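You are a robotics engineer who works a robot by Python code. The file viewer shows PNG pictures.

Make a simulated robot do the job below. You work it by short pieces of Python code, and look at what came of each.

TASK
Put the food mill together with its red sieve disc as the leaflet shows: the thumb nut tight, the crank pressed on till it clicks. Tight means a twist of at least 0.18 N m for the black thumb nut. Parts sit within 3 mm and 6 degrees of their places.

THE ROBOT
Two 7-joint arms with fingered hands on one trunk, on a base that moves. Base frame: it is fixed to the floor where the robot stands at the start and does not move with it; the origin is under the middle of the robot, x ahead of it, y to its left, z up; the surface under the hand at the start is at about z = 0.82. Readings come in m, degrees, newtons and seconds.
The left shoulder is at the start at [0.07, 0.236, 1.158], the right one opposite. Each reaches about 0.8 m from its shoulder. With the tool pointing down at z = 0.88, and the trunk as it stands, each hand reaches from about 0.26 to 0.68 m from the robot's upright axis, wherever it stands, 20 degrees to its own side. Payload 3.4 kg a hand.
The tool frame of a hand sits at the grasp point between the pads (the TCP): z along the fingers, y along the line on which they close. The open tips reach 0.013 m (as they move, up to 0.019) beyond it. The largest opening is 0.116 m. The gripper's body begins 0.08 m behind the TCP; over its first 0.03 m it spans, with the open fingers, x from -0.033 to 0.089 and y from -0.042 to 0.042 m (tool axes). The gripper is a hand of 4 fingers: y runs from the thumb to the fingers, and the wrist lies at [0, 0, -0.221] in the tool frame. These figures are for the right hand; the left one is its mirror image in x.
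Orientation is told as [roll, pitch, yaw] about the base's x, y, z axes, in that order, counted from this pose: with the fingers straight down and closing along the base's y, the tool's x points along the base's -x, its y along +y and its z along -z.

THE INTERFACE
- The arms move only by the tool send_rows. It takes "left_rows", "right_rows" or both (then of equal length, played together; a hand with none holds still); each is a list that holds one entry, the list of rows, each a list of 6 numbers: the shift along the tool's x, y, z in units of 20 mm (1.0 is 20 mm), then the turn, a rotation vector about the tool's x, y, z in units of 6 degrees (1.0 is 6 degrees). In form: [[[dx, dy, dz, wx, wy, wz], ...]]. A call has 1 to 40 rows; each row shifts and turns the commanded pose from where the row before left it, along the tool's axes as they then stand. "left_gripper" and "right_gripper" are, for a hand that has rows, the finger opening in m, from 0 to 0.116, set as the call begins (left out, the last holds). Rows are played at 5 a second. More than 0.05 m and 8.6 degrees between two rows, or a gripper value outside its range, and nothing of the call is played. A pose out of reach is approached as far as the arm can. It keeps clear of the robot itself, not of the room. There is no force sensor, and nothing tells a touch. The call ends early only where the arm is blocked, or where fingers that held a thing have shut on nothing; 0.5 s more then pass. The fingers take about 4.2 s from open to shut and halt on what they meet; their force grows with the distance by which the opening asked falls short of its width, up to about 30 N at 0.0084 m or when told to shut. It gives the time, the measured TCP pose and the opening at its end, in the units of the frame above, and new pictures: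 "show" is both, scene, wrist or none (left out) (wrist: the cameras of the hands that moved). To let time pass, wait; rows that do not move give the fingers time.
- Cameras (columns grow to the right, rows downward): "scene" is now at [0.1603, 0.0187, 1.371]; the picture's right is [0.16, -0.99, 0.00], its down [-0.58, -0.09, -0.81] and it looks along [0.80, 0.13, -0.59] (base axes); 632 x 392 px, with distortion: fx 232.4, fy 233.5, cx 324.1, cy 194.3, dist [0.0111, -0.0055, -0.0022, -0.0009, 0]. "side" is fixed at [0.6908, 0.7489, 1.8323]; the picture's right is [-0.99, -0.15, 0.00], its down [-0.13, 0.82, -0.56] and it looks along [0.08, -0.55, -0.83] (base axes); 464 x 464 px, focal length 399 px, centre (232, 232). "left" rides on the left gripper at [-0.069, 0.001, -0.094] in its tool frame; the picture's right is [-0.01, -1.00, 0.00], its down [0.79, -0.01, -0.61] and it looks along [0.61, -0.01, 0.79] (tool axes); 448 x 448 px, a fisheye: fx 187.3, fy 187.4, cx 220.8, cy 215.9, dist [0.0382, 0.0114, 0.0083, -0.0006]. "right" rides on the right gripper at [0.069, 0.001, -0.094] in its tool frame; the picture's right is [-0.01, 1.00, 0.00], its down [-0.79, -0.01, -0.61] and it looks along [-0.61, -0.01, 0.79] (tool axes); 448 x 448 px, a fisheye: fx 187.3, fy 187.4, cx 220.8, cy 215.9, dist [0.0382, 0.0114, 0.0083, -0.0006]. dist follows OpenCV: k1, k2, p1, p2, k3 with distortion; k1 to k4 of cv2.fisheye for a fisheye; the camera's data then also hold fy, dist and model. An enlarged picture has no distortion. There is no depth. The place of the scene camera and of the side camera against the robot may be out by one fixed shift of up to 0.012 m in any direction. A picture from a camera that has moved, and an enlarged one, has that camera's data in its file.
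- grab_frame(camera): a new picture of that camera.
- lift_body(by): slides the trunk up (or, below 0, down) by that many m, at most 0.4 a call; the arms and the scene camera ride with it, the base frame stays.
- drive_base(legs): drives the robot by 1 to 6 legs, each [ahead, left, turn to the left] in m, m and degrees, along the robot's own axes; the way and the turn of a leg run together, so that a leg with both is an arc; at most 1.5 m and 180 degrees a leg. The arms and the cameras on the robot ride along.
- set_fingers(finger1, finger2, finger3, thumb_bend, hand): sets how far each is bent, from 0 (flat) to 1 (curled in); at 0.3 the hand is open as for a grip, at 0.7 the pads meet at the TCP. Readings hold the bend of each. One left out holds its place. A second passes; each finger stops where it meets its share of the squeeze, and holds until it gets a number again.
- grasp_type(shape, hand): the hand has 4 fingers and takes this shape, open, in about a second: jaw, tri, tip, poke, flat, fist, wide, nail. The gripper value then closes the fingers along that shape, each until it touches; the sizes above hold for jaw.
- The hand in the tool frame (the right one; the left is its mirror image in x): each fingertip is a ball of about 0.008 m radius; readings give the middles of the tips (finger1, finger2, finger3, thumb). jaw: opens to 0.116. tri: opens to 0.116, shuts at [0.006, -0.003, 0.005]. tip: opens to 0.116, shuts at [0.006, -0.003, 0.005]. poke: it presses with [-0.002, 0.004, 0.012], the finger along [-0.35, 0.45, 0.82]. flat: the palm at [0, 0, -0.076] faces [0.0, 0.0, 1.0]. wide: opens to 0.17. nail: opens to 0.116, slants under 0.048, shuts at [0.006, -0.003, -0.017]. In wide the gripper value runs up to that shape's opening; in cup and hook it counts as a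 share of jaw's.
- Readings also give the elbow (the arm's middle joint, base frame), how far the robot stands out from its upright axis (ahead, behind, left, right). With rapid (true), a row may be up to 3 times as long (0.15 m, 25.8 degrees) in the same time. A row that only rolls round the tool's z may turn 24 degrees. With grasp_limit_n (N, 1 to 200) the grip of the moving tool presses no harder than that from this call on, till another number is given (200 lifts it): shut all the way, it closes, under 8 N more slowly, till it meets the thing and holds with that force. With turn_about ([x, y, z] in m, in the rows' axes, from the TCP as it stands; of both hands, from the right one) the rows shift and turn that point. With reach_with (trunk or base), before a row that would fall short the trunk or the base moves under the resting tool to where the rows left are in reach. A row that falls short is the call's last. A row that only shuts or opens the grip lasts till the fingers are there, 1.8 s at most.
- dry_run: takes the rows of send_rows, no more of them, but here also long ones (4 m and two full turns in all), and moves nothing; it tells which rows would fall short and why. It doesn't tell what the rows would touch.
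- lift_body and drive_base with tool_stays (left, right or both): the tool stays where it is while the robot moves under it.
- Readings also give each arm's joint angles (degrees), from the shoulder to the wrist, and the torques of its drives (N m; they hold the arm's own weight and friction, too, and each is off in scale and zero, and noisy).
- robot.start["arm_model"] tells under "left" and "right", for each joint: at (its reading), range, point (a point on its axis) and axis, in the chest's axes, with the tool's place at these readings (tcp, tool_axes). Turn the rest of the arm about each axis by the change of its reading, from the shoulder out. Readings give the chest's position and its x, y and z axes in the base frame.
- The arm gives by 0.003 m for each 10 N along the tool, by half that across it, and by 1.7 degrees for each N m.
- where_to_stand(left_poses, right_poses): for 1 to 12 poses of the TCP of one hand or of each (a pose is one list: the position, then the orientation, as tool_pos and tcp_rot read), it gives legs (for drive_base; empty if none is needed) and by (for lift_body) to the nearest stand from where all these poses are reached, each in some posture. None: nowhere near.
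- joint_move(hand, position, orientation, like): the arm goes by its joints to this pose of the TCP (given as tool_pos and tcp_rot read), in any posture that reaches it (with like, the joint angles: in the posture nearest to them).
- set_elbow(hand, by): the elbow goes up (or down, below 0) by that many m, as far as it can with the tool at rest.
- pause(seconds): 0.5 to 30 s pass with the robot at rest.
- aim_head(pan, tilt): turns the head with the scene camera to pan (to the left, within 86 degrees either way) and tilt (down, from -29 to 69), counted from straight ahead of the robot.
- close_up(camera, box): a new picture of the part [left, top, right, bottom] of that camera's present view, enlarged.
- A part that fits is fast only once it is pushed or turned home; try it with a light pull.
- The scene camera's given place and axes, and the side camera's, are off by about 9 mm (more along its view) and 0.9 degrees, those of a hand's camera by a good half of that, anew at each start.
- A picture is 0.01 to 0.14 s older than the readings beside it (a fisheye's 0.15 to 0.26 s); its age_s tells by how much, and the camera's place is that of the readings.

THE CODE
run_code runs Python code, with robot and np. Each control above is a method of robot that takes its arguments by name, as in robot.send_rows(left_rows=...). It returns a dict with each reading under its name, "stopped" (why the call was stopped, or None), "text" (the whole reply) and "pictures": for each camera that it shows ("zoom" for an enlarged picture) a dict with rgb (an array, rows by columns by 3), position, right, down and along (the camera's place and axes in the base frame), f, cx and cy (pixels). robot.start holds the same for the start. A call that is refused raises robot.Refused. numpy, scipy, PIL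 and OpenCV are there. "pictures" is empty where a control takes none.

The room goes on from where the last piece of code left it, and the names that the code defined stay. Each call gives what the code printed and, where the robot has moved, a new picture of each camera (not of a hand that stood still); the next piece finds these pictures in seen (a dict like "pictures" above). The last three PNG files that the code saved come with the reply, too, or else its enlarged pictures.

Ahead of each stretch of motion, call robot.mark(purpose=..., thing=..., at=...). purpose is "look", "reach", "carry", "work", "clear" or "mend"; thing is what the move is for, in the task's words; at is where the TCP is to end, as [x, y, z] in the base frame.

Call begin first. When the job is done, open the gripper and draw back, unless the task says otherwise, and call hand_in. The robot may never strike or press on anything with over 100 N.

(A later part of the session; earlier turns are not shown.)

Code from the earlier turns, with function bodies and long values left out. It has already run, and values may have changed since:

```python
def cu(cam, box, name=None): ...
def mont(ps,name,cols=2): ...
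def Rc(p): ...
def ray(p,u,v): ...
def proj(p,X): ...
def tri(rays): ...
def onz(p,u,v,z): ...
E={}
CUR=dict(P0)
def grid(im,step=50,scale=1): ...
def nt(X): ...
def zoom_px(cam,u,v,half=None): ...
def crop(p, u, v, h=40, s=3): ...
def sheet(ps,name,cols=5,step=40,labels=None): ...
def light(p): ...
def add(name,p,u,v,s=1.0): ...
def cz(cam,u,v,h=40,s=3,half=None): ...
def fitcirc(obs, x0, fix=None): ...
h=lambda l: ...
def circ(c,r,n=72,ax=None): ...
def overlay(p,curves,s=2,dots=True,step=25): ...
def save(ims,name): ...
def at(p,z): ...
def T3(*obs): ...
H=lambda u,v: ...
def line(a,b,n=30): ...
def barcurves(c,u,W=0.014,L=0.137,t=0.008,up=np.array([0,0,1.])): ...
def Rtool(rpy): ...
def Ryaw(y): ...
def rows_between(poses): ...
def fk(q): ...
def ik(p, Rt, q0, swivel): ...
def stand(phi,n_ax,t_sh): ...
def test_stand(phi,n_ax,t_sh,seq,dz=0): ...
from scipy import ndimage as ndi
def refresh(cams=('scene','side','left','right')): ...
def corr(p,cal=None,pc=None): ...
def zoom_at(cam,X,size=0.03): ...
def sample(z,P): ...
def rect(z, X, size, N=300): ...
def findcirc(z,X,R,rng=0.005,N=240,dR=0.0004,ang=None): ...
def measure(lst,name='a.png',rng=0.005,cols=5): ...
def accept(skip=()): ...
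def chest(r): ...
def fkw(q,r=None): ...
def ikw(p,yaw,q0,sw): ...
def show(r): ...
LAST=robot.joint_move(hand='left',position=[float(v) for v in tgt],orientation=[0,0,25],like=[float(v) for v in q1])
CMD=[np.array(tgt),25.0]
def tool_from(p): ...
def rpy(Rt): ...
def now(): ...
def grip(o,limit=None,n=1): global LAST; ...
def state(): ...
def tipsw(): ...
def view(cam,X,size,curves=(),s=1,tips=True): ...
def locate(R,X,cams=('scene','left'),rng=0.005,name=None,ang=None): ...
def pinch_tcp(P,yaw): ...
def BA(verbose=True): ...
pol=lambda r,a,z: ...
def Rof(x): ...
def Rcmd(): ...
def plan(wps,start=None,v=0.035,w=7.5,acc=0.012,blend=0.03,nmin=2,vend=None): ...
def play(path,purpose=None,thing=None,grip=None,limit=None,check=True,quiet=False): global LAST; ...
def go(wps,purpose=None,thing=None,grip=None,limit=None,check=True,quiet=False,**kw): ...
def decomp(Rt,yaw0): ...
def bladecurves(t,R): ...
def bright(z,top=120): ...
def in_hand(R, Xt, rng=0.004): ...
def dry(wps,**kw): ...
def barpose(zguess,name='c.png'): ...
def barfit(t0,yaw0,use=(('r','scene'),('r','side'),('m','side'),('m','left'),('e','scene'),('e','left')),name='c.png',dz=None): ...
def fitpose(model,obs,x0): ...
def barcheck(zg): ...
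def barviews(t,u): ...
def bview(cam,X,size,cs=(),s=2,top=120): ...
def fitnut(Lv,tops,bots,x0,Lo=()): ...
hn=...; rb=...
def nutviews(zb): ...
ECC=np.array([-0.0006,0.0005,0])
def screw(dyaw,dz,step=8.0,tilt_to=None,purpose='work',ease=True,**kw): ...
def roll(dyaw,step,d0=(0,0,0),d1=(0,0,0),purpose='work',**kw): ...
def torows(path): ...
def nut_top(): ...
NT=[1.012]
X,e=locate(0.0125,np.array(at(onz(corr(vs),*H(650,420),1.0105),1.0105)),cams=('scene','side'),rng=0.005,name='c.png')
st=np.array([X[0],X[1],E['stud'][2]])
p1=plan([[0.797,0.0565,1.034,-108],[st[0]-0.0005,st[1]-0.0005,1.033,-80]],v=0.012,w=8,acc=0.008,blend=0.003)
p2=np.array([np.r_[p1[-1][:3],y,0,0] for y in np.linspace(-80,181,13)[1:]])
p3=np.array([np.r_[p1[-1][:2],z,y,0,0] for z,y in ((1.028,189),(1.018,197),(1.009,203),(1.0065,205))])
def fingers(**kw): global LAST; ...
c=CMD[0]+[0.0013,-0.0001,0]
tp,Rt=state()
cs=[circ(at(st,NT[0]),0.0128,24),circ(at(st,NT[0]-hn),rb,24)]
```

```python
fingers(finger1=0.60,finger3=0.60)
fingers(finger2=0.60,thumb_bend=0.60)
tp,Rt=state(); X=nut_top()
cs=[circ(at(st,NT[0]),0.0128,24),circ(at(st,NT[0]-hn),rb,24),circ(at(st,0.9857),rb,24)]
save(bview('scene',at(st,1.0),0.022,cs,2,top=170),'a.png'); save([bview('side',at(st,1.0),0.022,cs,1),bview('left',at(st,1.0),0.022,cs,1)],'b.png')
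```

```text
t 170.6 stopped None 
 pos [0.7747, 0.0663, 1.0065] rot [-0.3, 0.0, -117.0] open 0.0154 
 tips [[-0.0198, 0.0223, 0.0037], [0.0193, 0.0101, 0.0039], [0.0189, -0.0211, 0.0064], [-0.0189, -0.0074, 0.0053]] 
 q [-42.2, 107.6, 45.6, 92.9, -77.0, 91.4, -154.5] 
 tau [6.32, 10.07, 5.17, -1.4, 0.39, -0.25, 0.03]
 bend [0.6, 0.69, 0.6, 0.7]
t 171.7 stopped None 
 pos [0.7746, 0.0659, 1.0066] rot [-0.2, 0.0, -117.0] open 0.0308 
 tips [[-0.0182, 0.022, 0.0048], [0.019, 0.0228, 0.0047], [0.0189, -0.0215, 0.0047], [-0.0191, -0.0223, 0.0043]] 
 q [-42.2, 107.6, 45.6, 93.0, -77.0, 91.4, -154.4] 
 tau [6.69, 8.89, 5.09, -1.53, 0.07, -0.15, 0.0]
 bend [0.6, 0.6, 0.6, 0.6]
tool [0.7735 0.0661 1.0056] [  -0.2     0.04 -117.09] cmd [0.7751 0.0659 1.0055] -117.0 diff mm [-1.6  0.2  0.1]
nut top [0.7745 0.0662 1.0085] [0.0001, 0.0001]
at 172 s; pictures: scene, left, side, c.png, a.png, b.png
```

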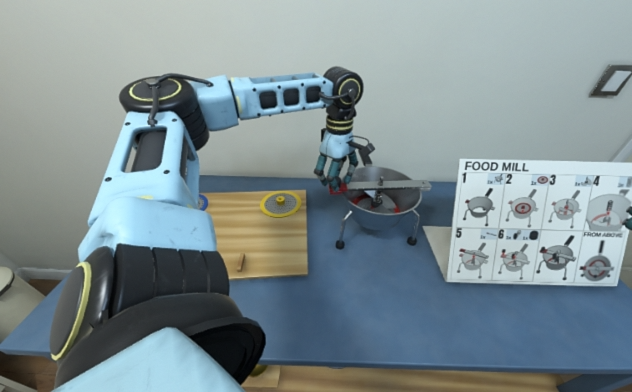

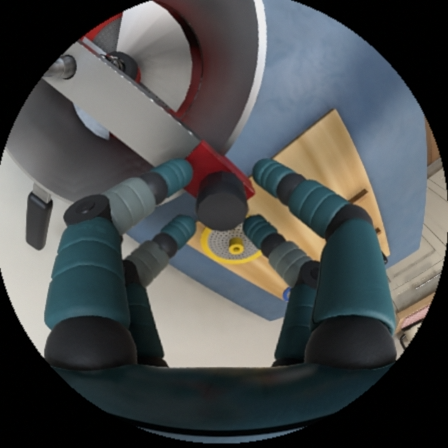

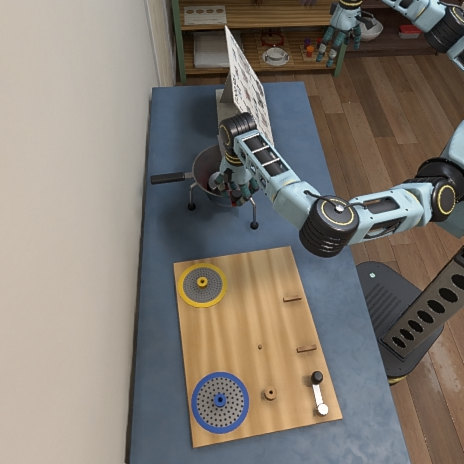

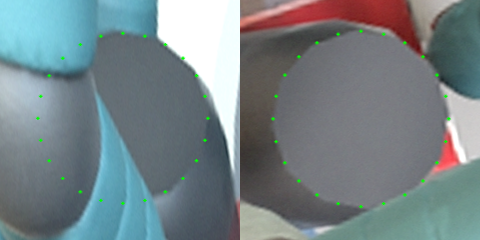

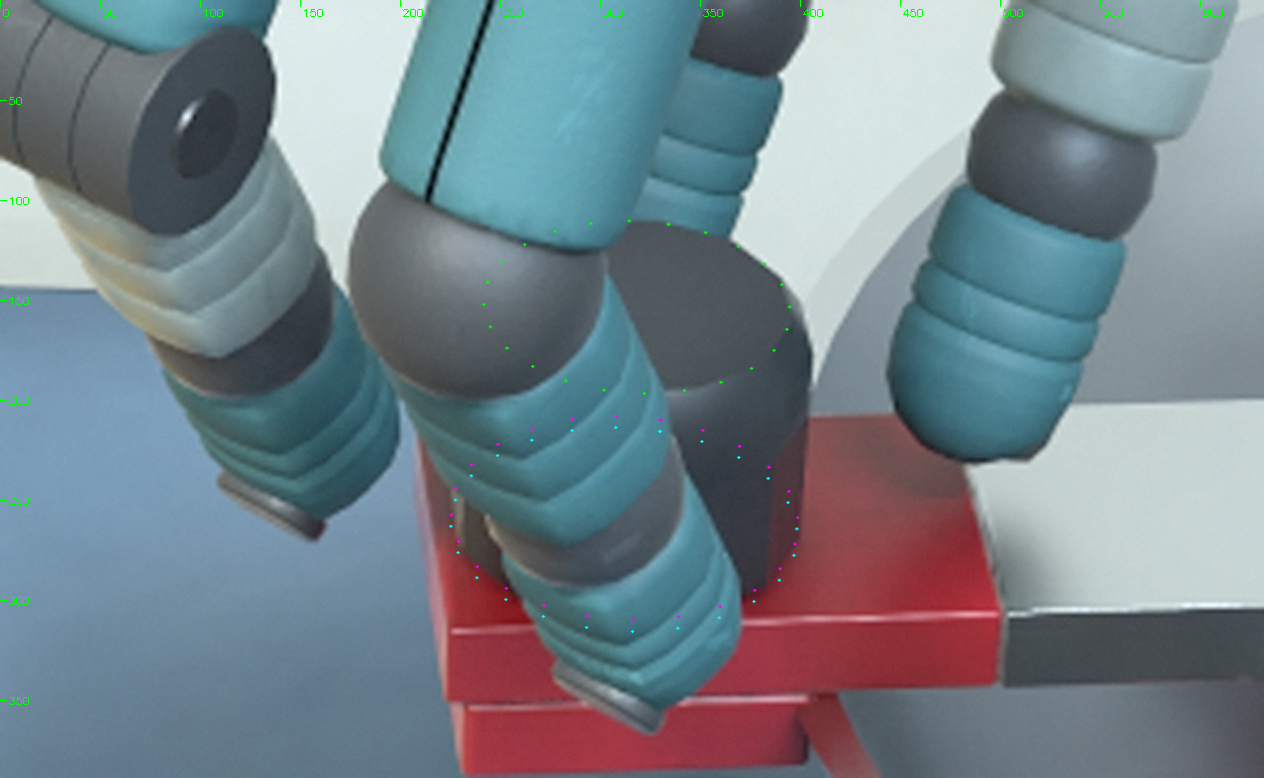

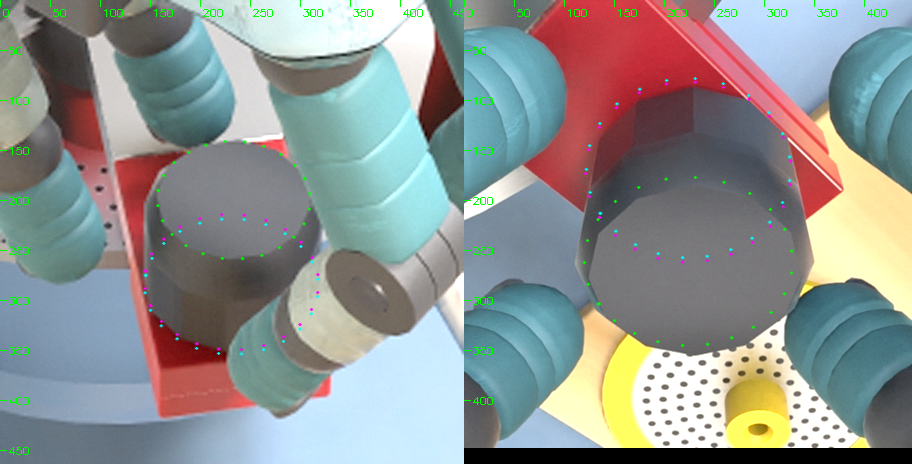

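```python
NT[0]=X[2]
roll(322,22,d0=(0,0,0.0005),quiet=True)
fingers(finger1=0.70,finger2=0.70,finger3=0.70,thumb_bend=0.70)
LOG=[]
def note_():
    t_=np.array(LAST['left_fingertips']); LOG.append((CMD[1],LAST['left_joint torques'][6])); print(round(CMD[1]),'yaw',LAST['left_tcp_rot'][2],'tau7',LAST['left_joint torques'][6],'tau56',LAST['left_joint torques'][4:6],'tips y',t_[:,1]*1000,'z',t_[:,2]*1000)
    return LAST['left_joint torques'][6]
roll(-150,14,quiet=True); tq=note_()
while abs(tq)<0.08 and CMD[1]-24>=-120:
    roll(-24,8,quiet=True); tq=note_()
tp,Rt=state(); NT[0]-=0.0019*(205-CMD[1])/360
cs=[circ(at(st,NT[0]),0.0128,24),circ(at(st,NT[0]-hn),rb,24),circ(at(st,0.9857),rb,24)]
save(bview('scene',at(st,1.0),0.022,cs,2,top=170),'a.png'); save([bview('side',at(st,1.0),0.022,cs,1),bview('left',at(st,1.005),0.022,cs,1)],'b.png')
```

```text
t 176.9 stopped None 
 pos [0.7732, 0.0656, 1.0058] rot [-0.4, -0.3, -155.0] open 0.0018 
 tips [[-0.019, 0.0088, 0.0052], [0.0196, 0.0086, 0.0051], [0.0184, -0.0094, 0.0048], [-0.0189, -0.008, 0.0045]] 
 q [-32.1, 112.0, 31.2, 92.8, -71.5, 86.6, 166.0] 
 tau [7.26, 11.3, 5.98, -2.36, -0.07, -0.57, 0.03]
 bend [0.7, 0.69, 0.69, 0.69]
55 yaw 55.1 tau7 0.01 tau56 [0.4, -0.46] tips y [  9.6   8.7  -8.6 -11.1] z [6.5 5.6 6.  2.9]
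31 yaw 31.4 tau7 -0.15 tau56 [0.26, -0.58] tips y [  7.6   7.7 -10.2  -7.5] z [4.9 2.6 5.3 3.7]
tool [0.7741 0.0663 1.0055] [ 0.39  0.07 31.26] cmd [0.7751 0.0659 1.006 ] 31.0 diff mm [-1.   0.4 -0.5]
at 181 s; pictures: scene, left, side, a.png, b.png
```

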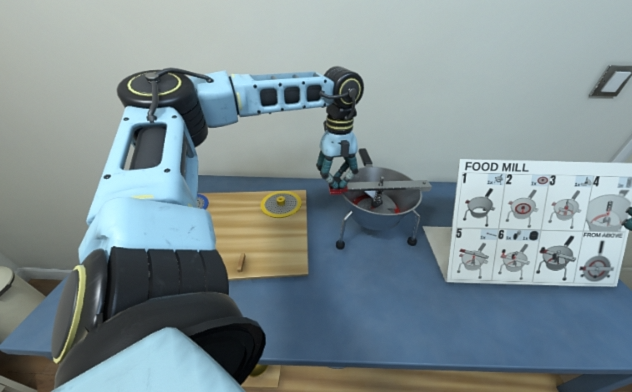

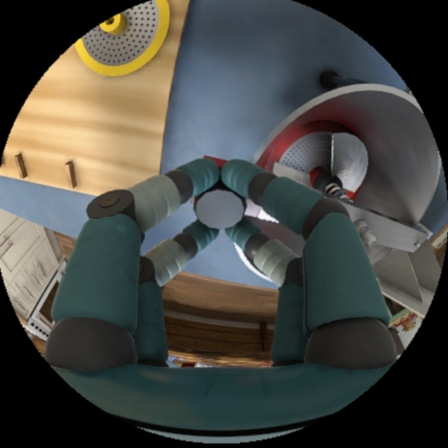

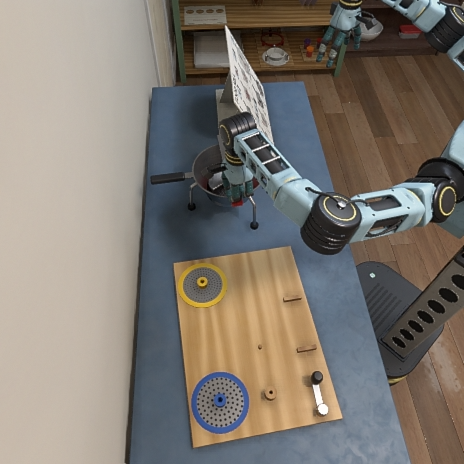

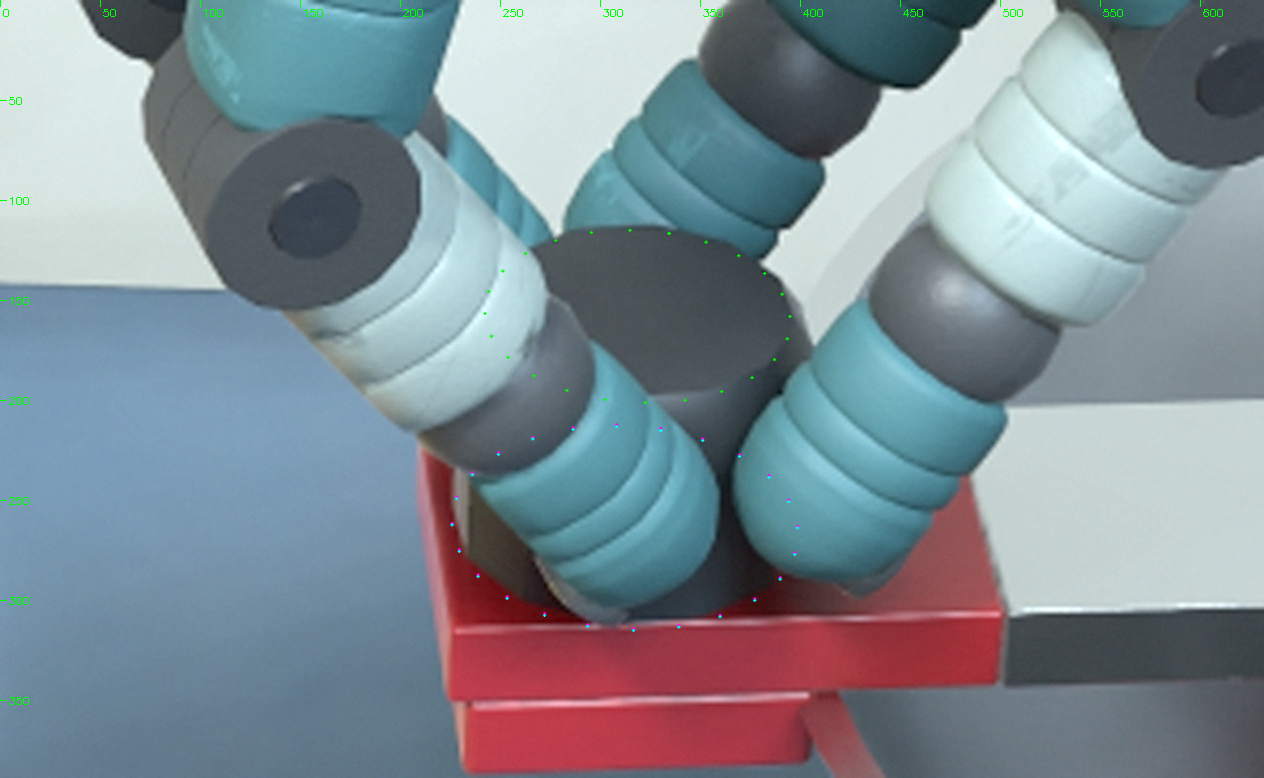

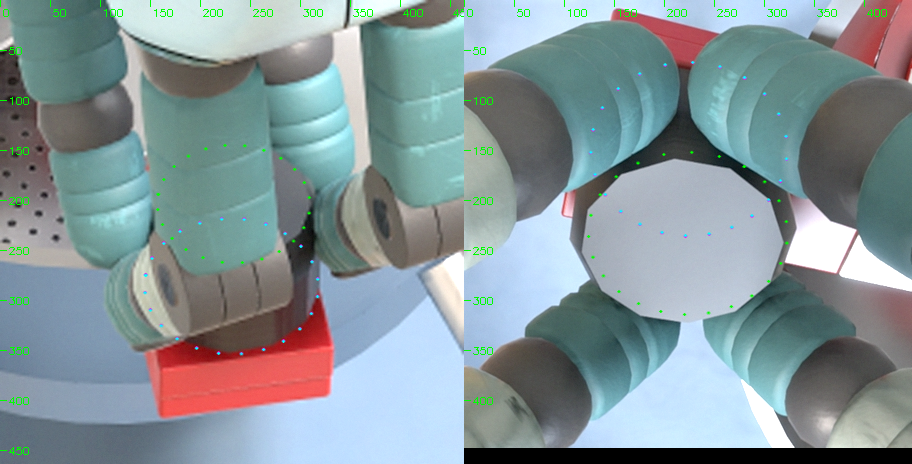

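```python
def nut_angle(cam='left'):
    X=np.array(at(st,NT[0])); z=bright(zoom_at(cam,X,0.02),150); Y,r,_=findcirc(z,X,0.0124,0.004,dR=0.0008)
    im,s_=rect(z,Y,0.017,400); f=ndi.gaussian_filter(np.sqrt(im.astype(float).mean(2)),1.2); gy,gx=np.gradient(f); best=(0,)
    a=np.radians(np.arange(0,360,1.5))
    def sc(x):
        ph=(a-np.radians(x[0]))%(np.pi/6)-np.pi/12; rr=x[1]*np.cos(np.pi/12)/np.cos(ph); nrm=a-ph
        xs=199.5+x[2]-rr*np.sin(a); ys=199.5+x[3]-rr*np.cos(a)
        return -np.sqrt(np.abs(ndi.map_coordinates(gx,[ys,xs],order=1)*np.sin(nrm)+ndi.map_coordinates(gy,[ys,xs],order=1)*np.cos(nrm))).mean()
    from scipy.optimize import minimize
    R_=[minimize(sc,[p,r/s_*1.02,0,0],method='Nelder-Mead',options=dict(initial_simplex=np.array([p,r/s_*1.02,0,0])+np.vstack([np.zeros(4),np.diag([3,1.5,1.5,1.5])]))) for p in range(0,30,5)]
    b=min(R_,key=lambda r:r.fun); return round(b.x[0]%30,1)
NT[0]=1.0081
print('angle',nut_angle(),nut_angle('scene'))
fingers(finger1=0.725,finger2=0.71,finger3=0.725,thumb_bend=0.71)
refresh(); print('angle',nut_angle(),nut_angle('scene'))
def twist(d):
    x=np.r_[CMD[0],CMD[1],0,0]; play(np.array([x,x+[0,0,0,d/2,0,0],x+[0,0,0,d,0,0]]),'work','thumb nut',quiet=True); tq=note_(); refresh(); print('   angle',nut_angle(),nut_angle('scene')); return tq
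tq=LAST['left_joint torques'][6]
for i in range(3):
    if tq<-0.30: break
    tq=twist(-8)
cs=[circ(at(st,NT[0]),0.0128,24),circ(at(st,NT[0]-hn),rb,24)]
save(bview('scene',at(st,1.0),0.022,cs,2,top=170),'a.png'); save([bview('side',at(st,1.0),0.022,cs,1),bview('left',at(st,1.005),0.022,cs,1)],'b.png')
```

```text
angle 5.7 7.7
t 182.2 stopped None 
 pos [0.7739, 0.0667, 1.0073] rot [0.3, 0.2, 31.4] open 0.0 
 tips [[-0.0188, 0.009, 0.004], [0.0189, 0.0059, 0.0042], [0.0187, -0.0078, 0.0038], [-0.019, -0.0072, 0.0057]] 
 q [-38.6, 109.1, 40.7, 92.7, -75.2, 90.1, -6.7] 
 tau [6.14, 10.35, 5.29, -1.53, 0.23, -0.57, -0.09]
 bend [0.7, 0.71, 0.7, 0.7]
angle 6.6 7.3
23 yaw 23.4 tau7 -0.16 tau56 [0.34, -0.44] tips y [ 9.   6.4 -7.8 -6.7] z [4.  2.6 3.8 2.7]
   angle 5.1 18.3
15 yaw 15.9 tau7 -0.23 tau56 [0.76, -0.93] tips y [ 9.   3.  -9.5 -6.9] z [4.  3.9 4.7 1.9]
   angle 1.6 6.5
7 yaw 7.8 tau7 -0.23 tau56 [0.74, -0.54] tips y [10.5  5.9 -8.5 -3.9] z [4.1 2.6 3.5 3.6]
   angle 28.7 0.3
at 185 s; pictures: scene, left, side, a.png, b.png
```

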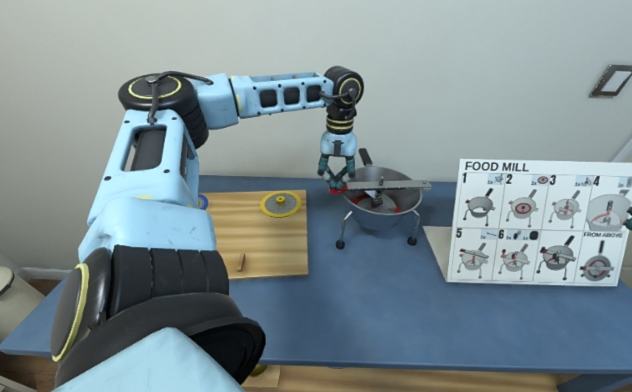

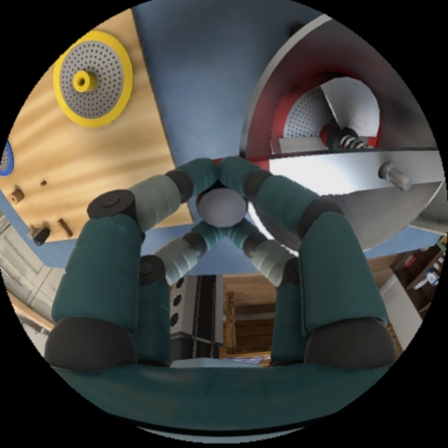

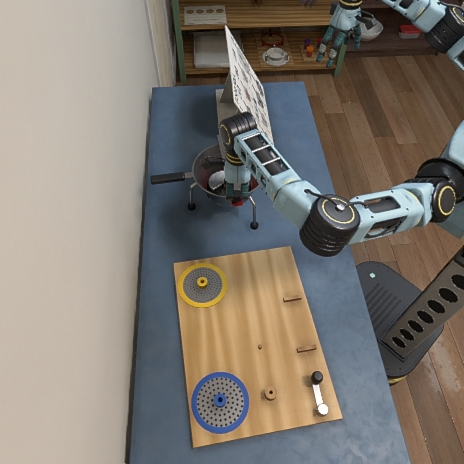

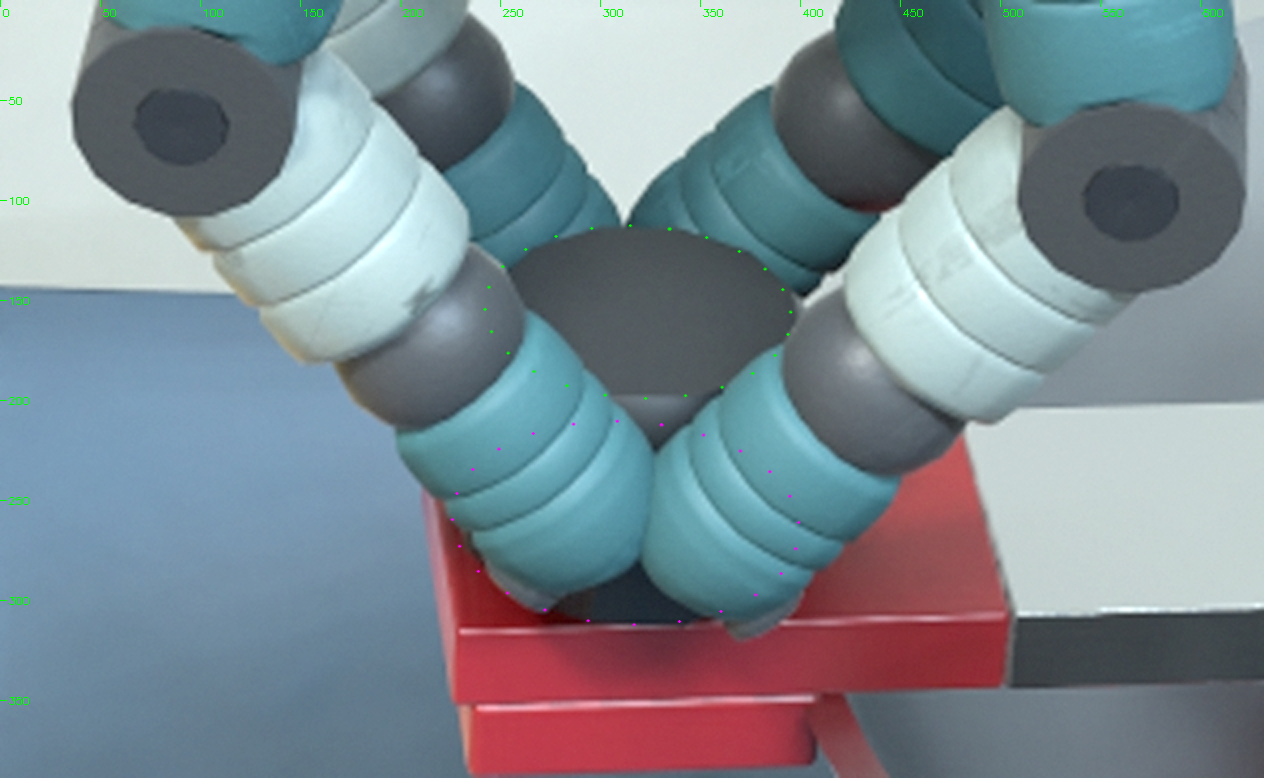

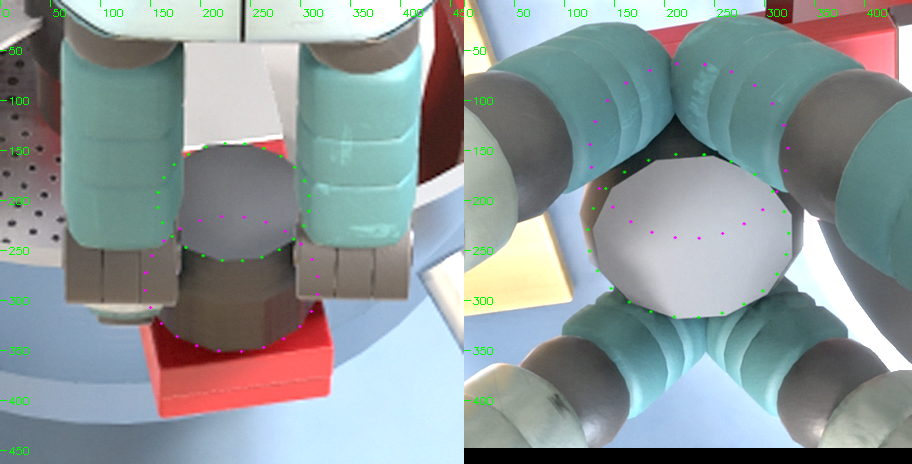

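```python
fingers(finger1=0.75,finger3=0.75)
refresh(); print('angle',nut_angle())
tq=LAST['left_joint torques'][6]
for i in range(3):
    if tq<-0.30: break
    tq=twist(-8)
cs=[circ(at(st,NT[0]),0.0128,24),circ(at(st,NT[0]-hn),rb,24)]
save(bview('scene',at(st,1.0),0.022,cs,2,top=170),'a.png'); save([bview('side',at(st,1.0),0.022,cs,1),bview('left',at(st,1.005),0.022,cs,1)],'b.png')
save([view('scene',[0.81,-0.04,0.96],0.09,(),2,tips=False)],'c.png')
```

```text
t 186.8 stopped None 
 pos [0.7743, 0.0665, 1.0075] rot [0.3, 0.1, 7.4] open 0.0 
 tips [[-0.0186, 0.0059, 0.002], [0.0189, 0.0091, 0.004], [0.0186, -0.0083, 0.0026], [-0.0199, -0.0075, 0.004]] 
 q [-40.6, 108.0, 43.7, 93.1, -76.6, 90.9, -30.1] 
 tau [6.72, 9.2, 5.41, -0.89, 0.67, -0.24, -0.04]
 bend [0.72, 0.69, 0.7, 0.71]
angle 28.9
-1 yaw -0.7 tau7 -0.13 tau56 [0.79, -0.76] tips y [ 5.9  6.4 -8.6 -6.4] z [2.  5.3 2.8 5. ]
   angle 28.4 0.3
-9 yaw -8.2 tau7 -0.14 tau56 [0.84, -0.38] tips y [  7.5   7.8 -10.7  -5.9] z [2.3 4.  3.7 4.1]
   angle 28.2 29.1
-17 yaw -16.9 tau7 -0.04 tau56 [1.33, -0.28] tips y [  4.4   6.9 -10.6  -8.7] z [1.  4.8 3.5 4.8]
   angle 29.0 29.6
at 191 s; pictures: scene, left, side, a.png, b.png, c.png
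```

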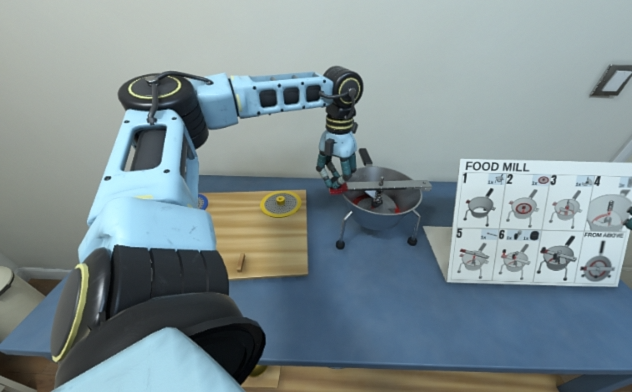

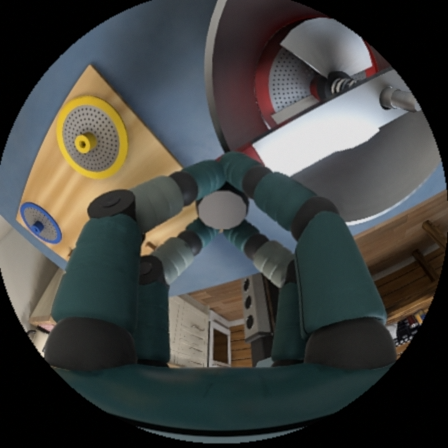

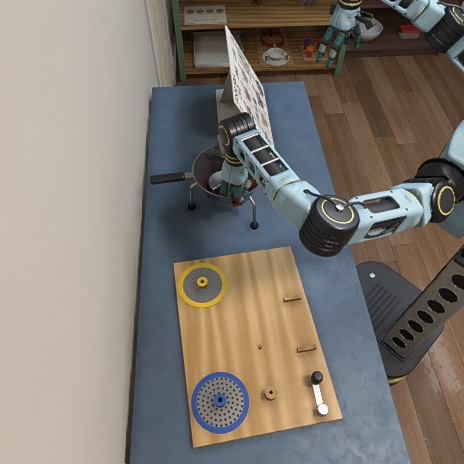

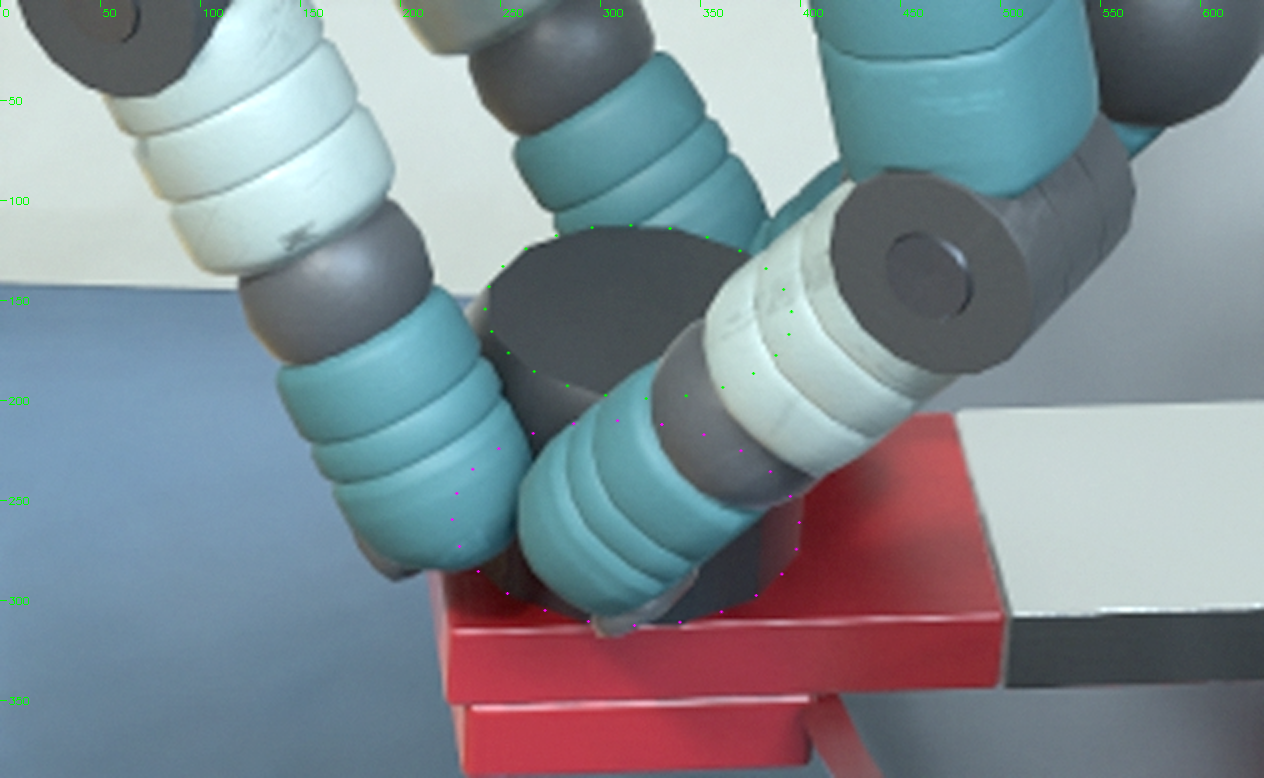

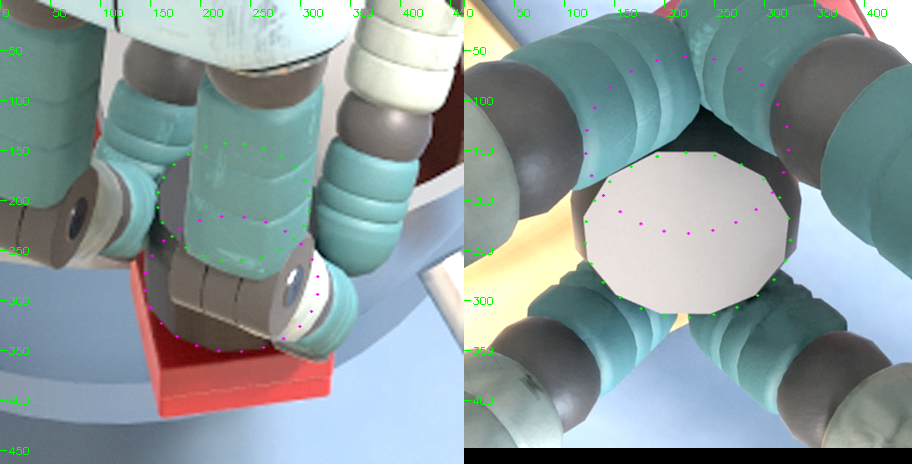

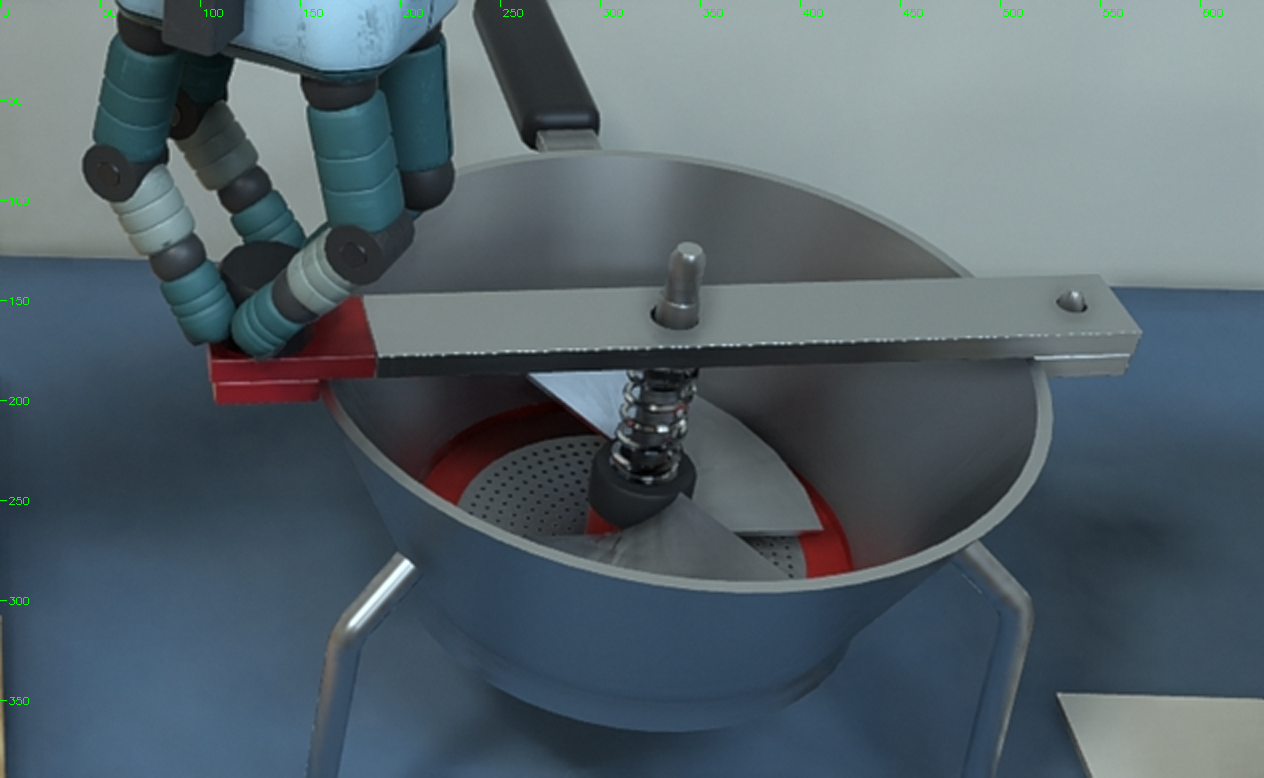

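```python
robot.mark(purpose='work',thing='thumb nut',at=[float(v) for v in CMD[0]])
fingers(finger1=0.56,finger3=0.56)
fingers(finger2=0.56,thumb_bend=0.56)
tp,Rt=state(); X=nut_top(); st=np.array([X[0],X[1],E['stud'][2]]); print('angle',nut_angle())
assert np.linalg.norm(X[:2]-[0.7745,0.0662])<0.003
g=pinch_tcp(st,CMD[1])+[0.0008,-0.0002]-0.0005*Rcmd()[:2,1]
go([[g[0],g[1],1.0055]],'work','thumb nut',acc=0.008,grip=0.042,limit=200)
tp,Rt=state(); TAU0=np.array(LAST['left_joint torques'])
print(in_hand(0.0126,[-0.019,0,tp[2]-NT[0]]))
cs=[circ(at(st,NT[0]),0.0128,24)]
save(view('scene',at(st,1.005),0.03,cs,2),'a.png'); save([view('side',at(st,1.005),0.035,cs,2)],'b.png')
```

```text
t 192.5 stopped None 
 pos [0.7732, 0.0676, 1.0069] rot [0.1, 0.6, -17.0] open 0.0211 
 tips [[-0.0185, 0.0298, 0.0034], [0.019, 0.0087, 0.0035], [0.0188, -0.0283, 0.0028], [-0.0203, -0.0085, 0.004]] 
 q [-40.5, 108.1, 43.4, 92.9, -76.1, 91.1, -54.8] 
 tau [6.85, 10.74, 5.6, -1.32, 0.68, -0.19, 0.0]
 bend [0.56, 0.7, 0.56, 0.69]
t 193.6 stopped None 
 pos [0.7747, 0.0666, 1.0067] rot [0.1, 0.6, -17.0] open 0.0416 
 tips [[-0.0193, 0.0276, 0.0039], [0.0192, 0.0287, 0.0035], [0.0195, -0.0285, 0.0039], [-0.0191, -0.0277, 0.005]] 
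 q [-40.5, 108.2, 43.4, 92.9, -76.1, 91.1, -54.8] 
 tau [6.63, 9.09, 5.11, -1.75, 0.02, -0.17, 0.0]
 bend [0.56, 0.56, 0.56, 0.56]
tool [0.7731 0.0665 1.0048] [  0.14   0.64 -17.19] cmd [0.7751 0.0659 1.006 ] -17.0 diff mm [-2.   0.6 -1.2]
nut top [0.7765 0.0671 1.0062] [0.0005, 0.0005]
angle 28.8
rows 3
t 194.7 stopped None 
 pos [0.7576, 0.073, 1.007] rot [0.1, 0.5, -17.0] open 0.0415 
 tips [[-0.0187, 0.0295, 0.0037], [0.0182, 0.0293, 0.0034], [0.0195, -0.0285, 0.0039], [-0.0188, -0.0293, 0.005]] 
 q [-37.6, 104.3, 42.9, 97.8, -78.1, 93.1, -52.5] 
 tau [6.64, 9.35, 5.1, -1.13, 0.07, -0.12, 0.03]
 cmd [0.7588 0.072  1.0055] -17.0 [0. 0.]
tool [0.759  0.0726 1.0049] [  0.08   0.49 -17.18] cmd [0.7588 0.072  1.0055] -17.0 diff mm [ 0.2  0.6 -0.6]
(array([-0.0149,  0.    , -0.0032]), np.float64(0.0127))
at 195 s; pictures: scene, left, side, c.png, a.png, b.png
```

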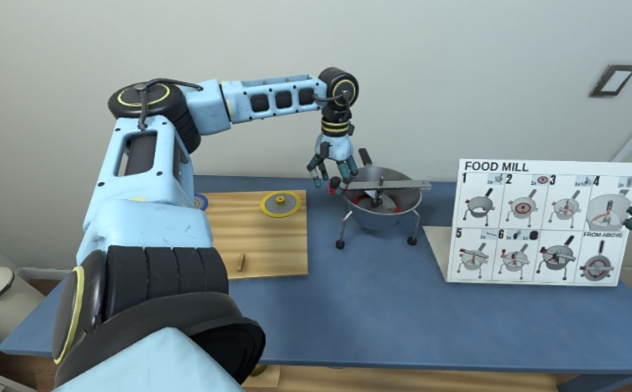

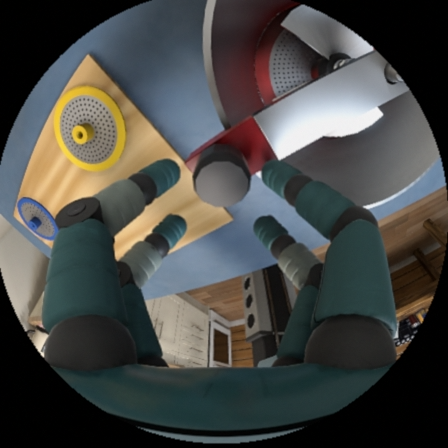

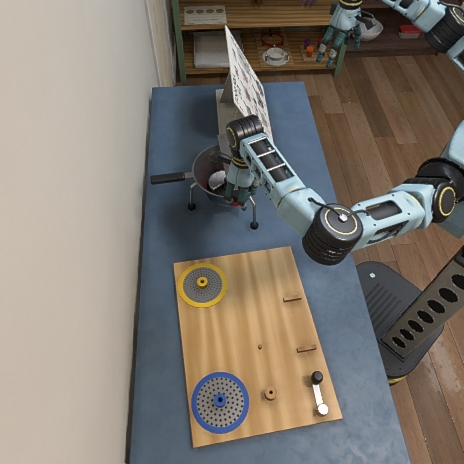

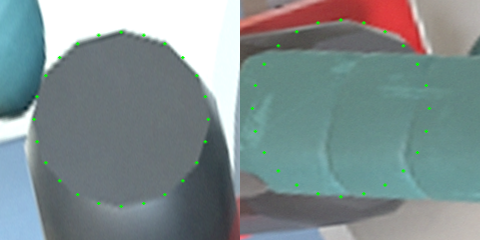

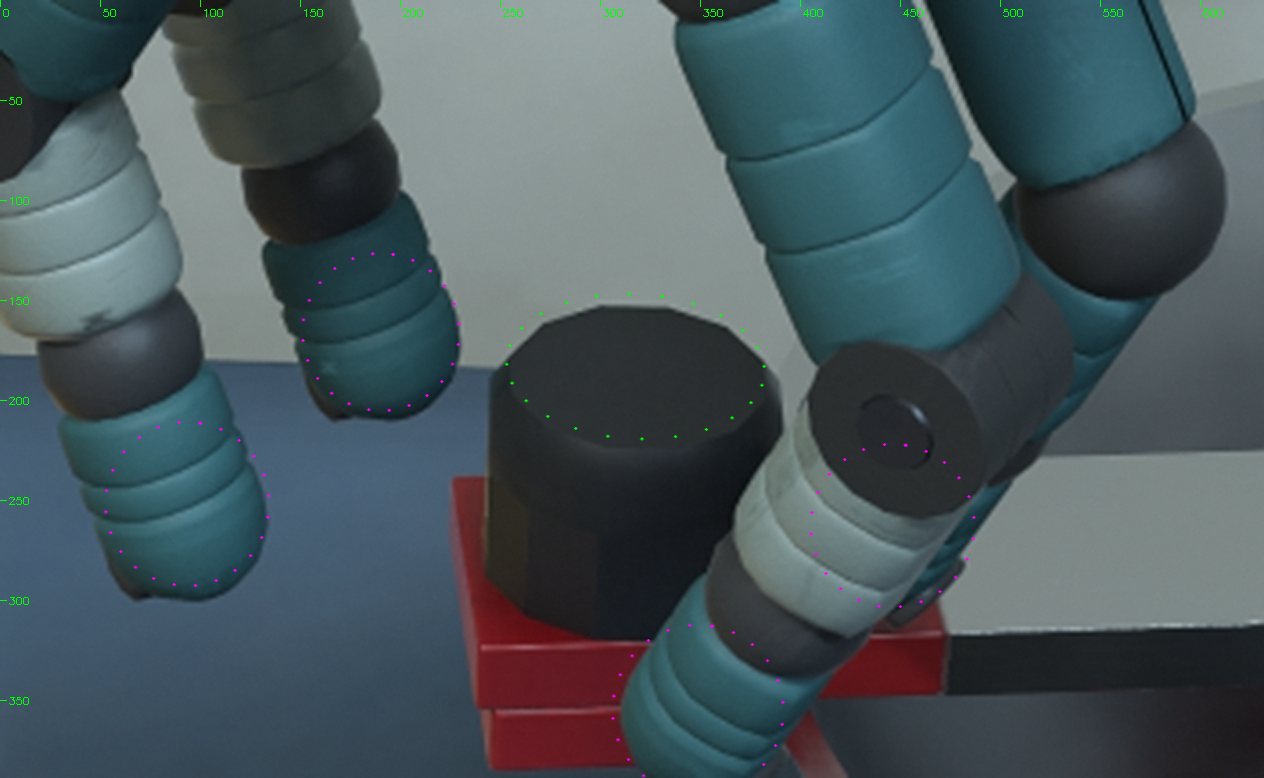

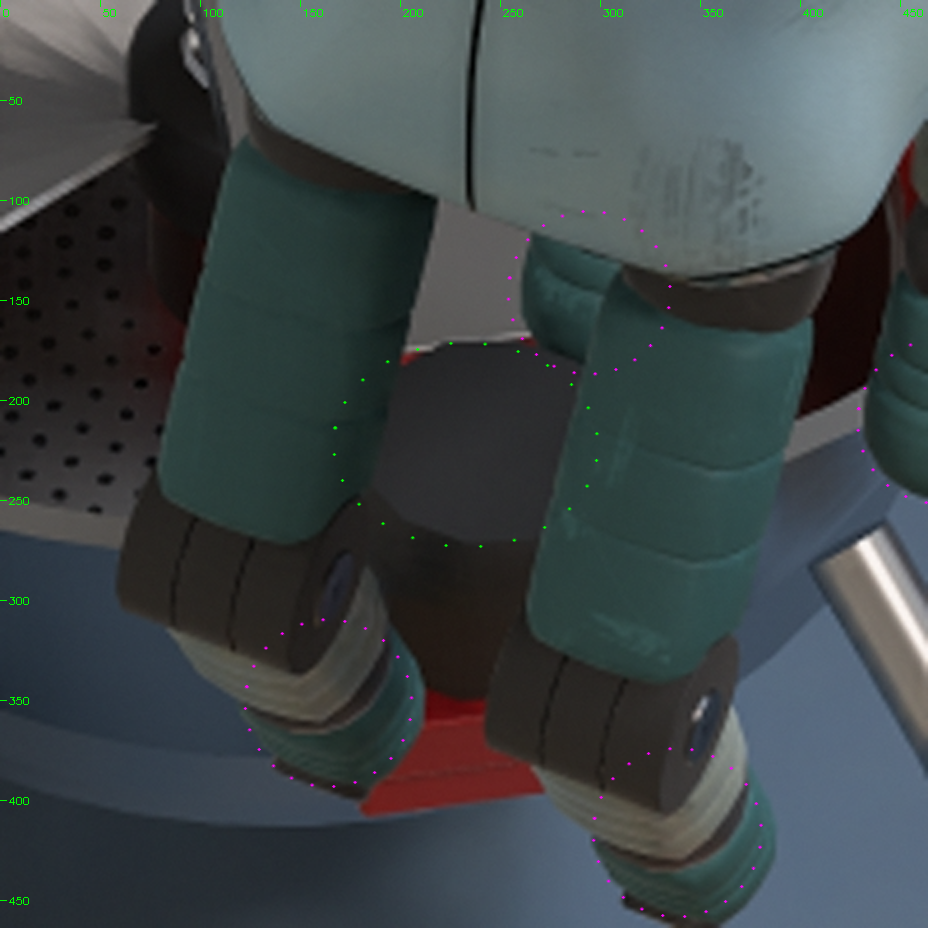

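```python
print(CMD, ECC, TAU0)
print(state())
```

```text
[array([0.7588, 0.072 , 1.0055]), np.float64(-16.999999999999964), array([0., 0.])] [-0.0006  0.0005  0.    ] [ 6.64  9.35  5.1  -1.13  0.07 -0.12  0.03]
tool [0.759  0.0726 1.0049] [  0.08   0.49 -17.18] cmd [0.7588 0.072  1.0055] -17.0 diff mm [ 0.2  0.6 -0.6]
(array([0.759 , 0.0726, 1.0049]), array([[-0.9554,  0.2953, -0.0077],
       [ 0.2953,  0.9554,  0.0039],
       [ 0.0085,  0.0015, -1.    ]]))
at 195 s; pictures: none, as the robot has not moved
```

```python
st=np.array([0.7745,0.0662,0.9964])
X=np.array(at(st,1.0081))
cs=[circ(X,0.0124,48)]
save([bview('left',X,0.05,cs),bview('scene',X,0.06,cs),bview('side',X,0.06,cs)],'a.png')
print(LAST['text'])
```

```text
t: 194.7
left_tool_pos: [0.7576, 0.073, 1.007]
left_tcp_rot: [0.1, 0.5, -17.0]
left_opening: 0.0415
left_shape: jaw
left_bend: [0.56, 0.56, 0.56, 0.56]
left_fingertips: [[-0.0187, 0.0295, 0.0037], [0.0182, 0.0293, 0.0034], [0.0195, -0.0285, 0.0039], [-0.0188, -0.0293, 0.005]]
left_joint angles: [-37.6, 104.3, 42.9, 97.8, -78.1, 93.1, -52.5]
left_joint torques: [6.64, 9.35, 5.1, -1.13, 0.07, -0.12, 0.03]
left_elbow: [0.5567, 0.3009, 1.2096]
right_tool_pos: [0.5428, -0.3975, 1.1601]
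right_tcp_rot: [-0.1, 0.2, -37.2]
right_opening: 0.1159
right_shape: jaw
right_bend: [0.3, 0.3, 0.3, 0.3]
right_fingertips: [[0.0193, 0.0662, 0.006], [-0.0194, 0.0658, 0.005], [-0.0187, -0.0661, 0.0051], [0.0198, -0.0662, 0.0042]]
right_joint angles: [109.3, 6.2, -75.2, 46.1, -87.2, 115.3, 133.1]
right_joint torques: [13.45, 1.12, 3.98, 0.23, -0.18, 0.02, -0.01]
right_elbow: [0.2623, -0.3954, 1.2523]
left joints allow a turn about the tool's z of: [120.0, -220.0]
trunk travel left (down, up): [-0.661, 0.279]
robot x, y, heading: [0.146, -0.0093, -37.4]
stands out: [0.601, 0.263, 0.562, 0.309]
chest position: [0.1492, -0.0096, 1.1539]
chest axes: [[0.7973, -0.6035, -0.0028], [0.6035, 0.7973, -0.0015], [0.0031, -0.0005, 1.0]]
head pan, tilt: [52.1, 38.0]
at 195 s; pictures: none, as the robot has not moved
```

View /workdir/runs/start0/a.png

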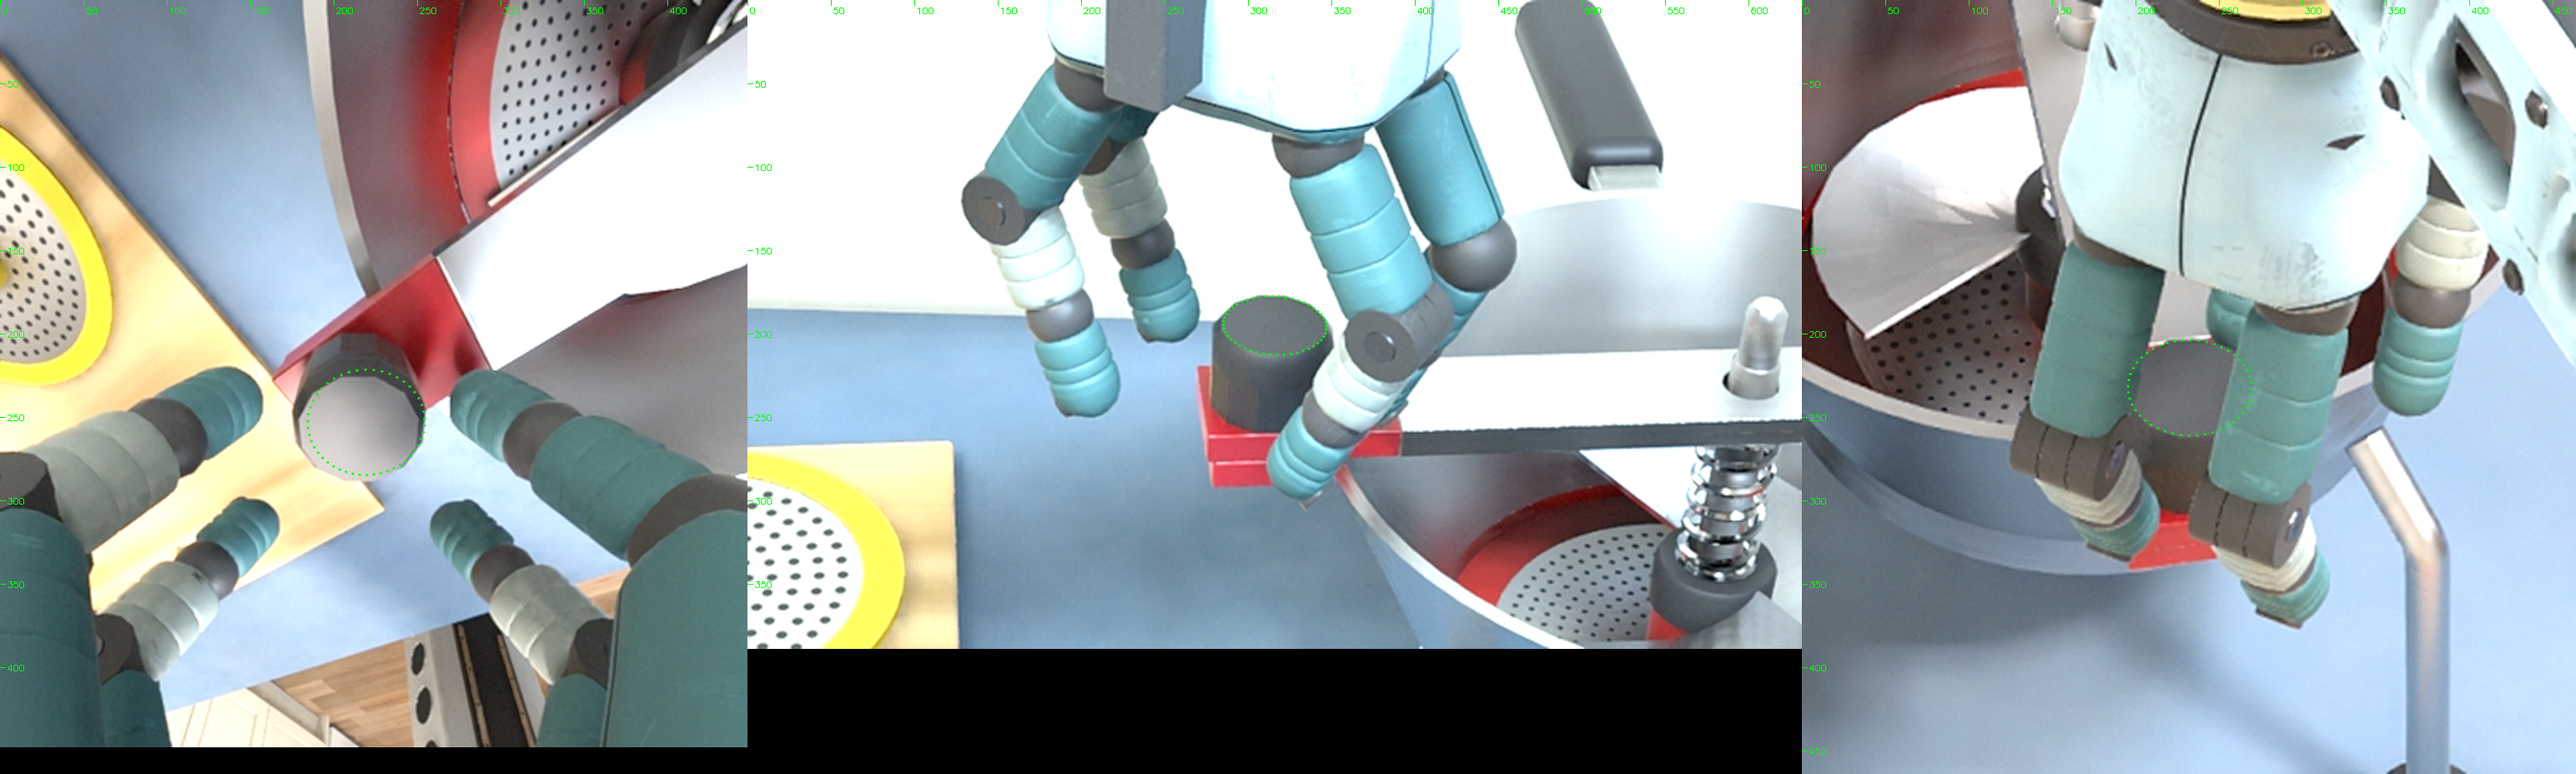

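```python
tp,Rt=tool_from(CUR['left'])
print(Rt.T@(X-tp))
for zt in (-0.002,-0.003,-0.004):
    print(zt,in_hand(0.0124,[-0.016,0,zt]))
print(nut_angle(),nut_angle('scene'))
cs=[circ(X,0.0124,48)]
save([view('left',X,0.04,cs,2),view('scene',X,0.04,cs,2)],'b.png')
```

```text
[-0.0167 -0.0015 -0.0034]
-0.002 (array([-0.0144, -0.    , -0.002 ]), np.float64(0.012799999999999999))
-0.003 (array([-0.0147, -0.0001, -0.003 ]), np.float64(0.012799999999999999))
-0.004 (array([-0.0153, -0.    , -0.004 ]), np.float64(0.0126))
28.9 29.3
at 195 s; pictures: none, as the robot has not moved
```

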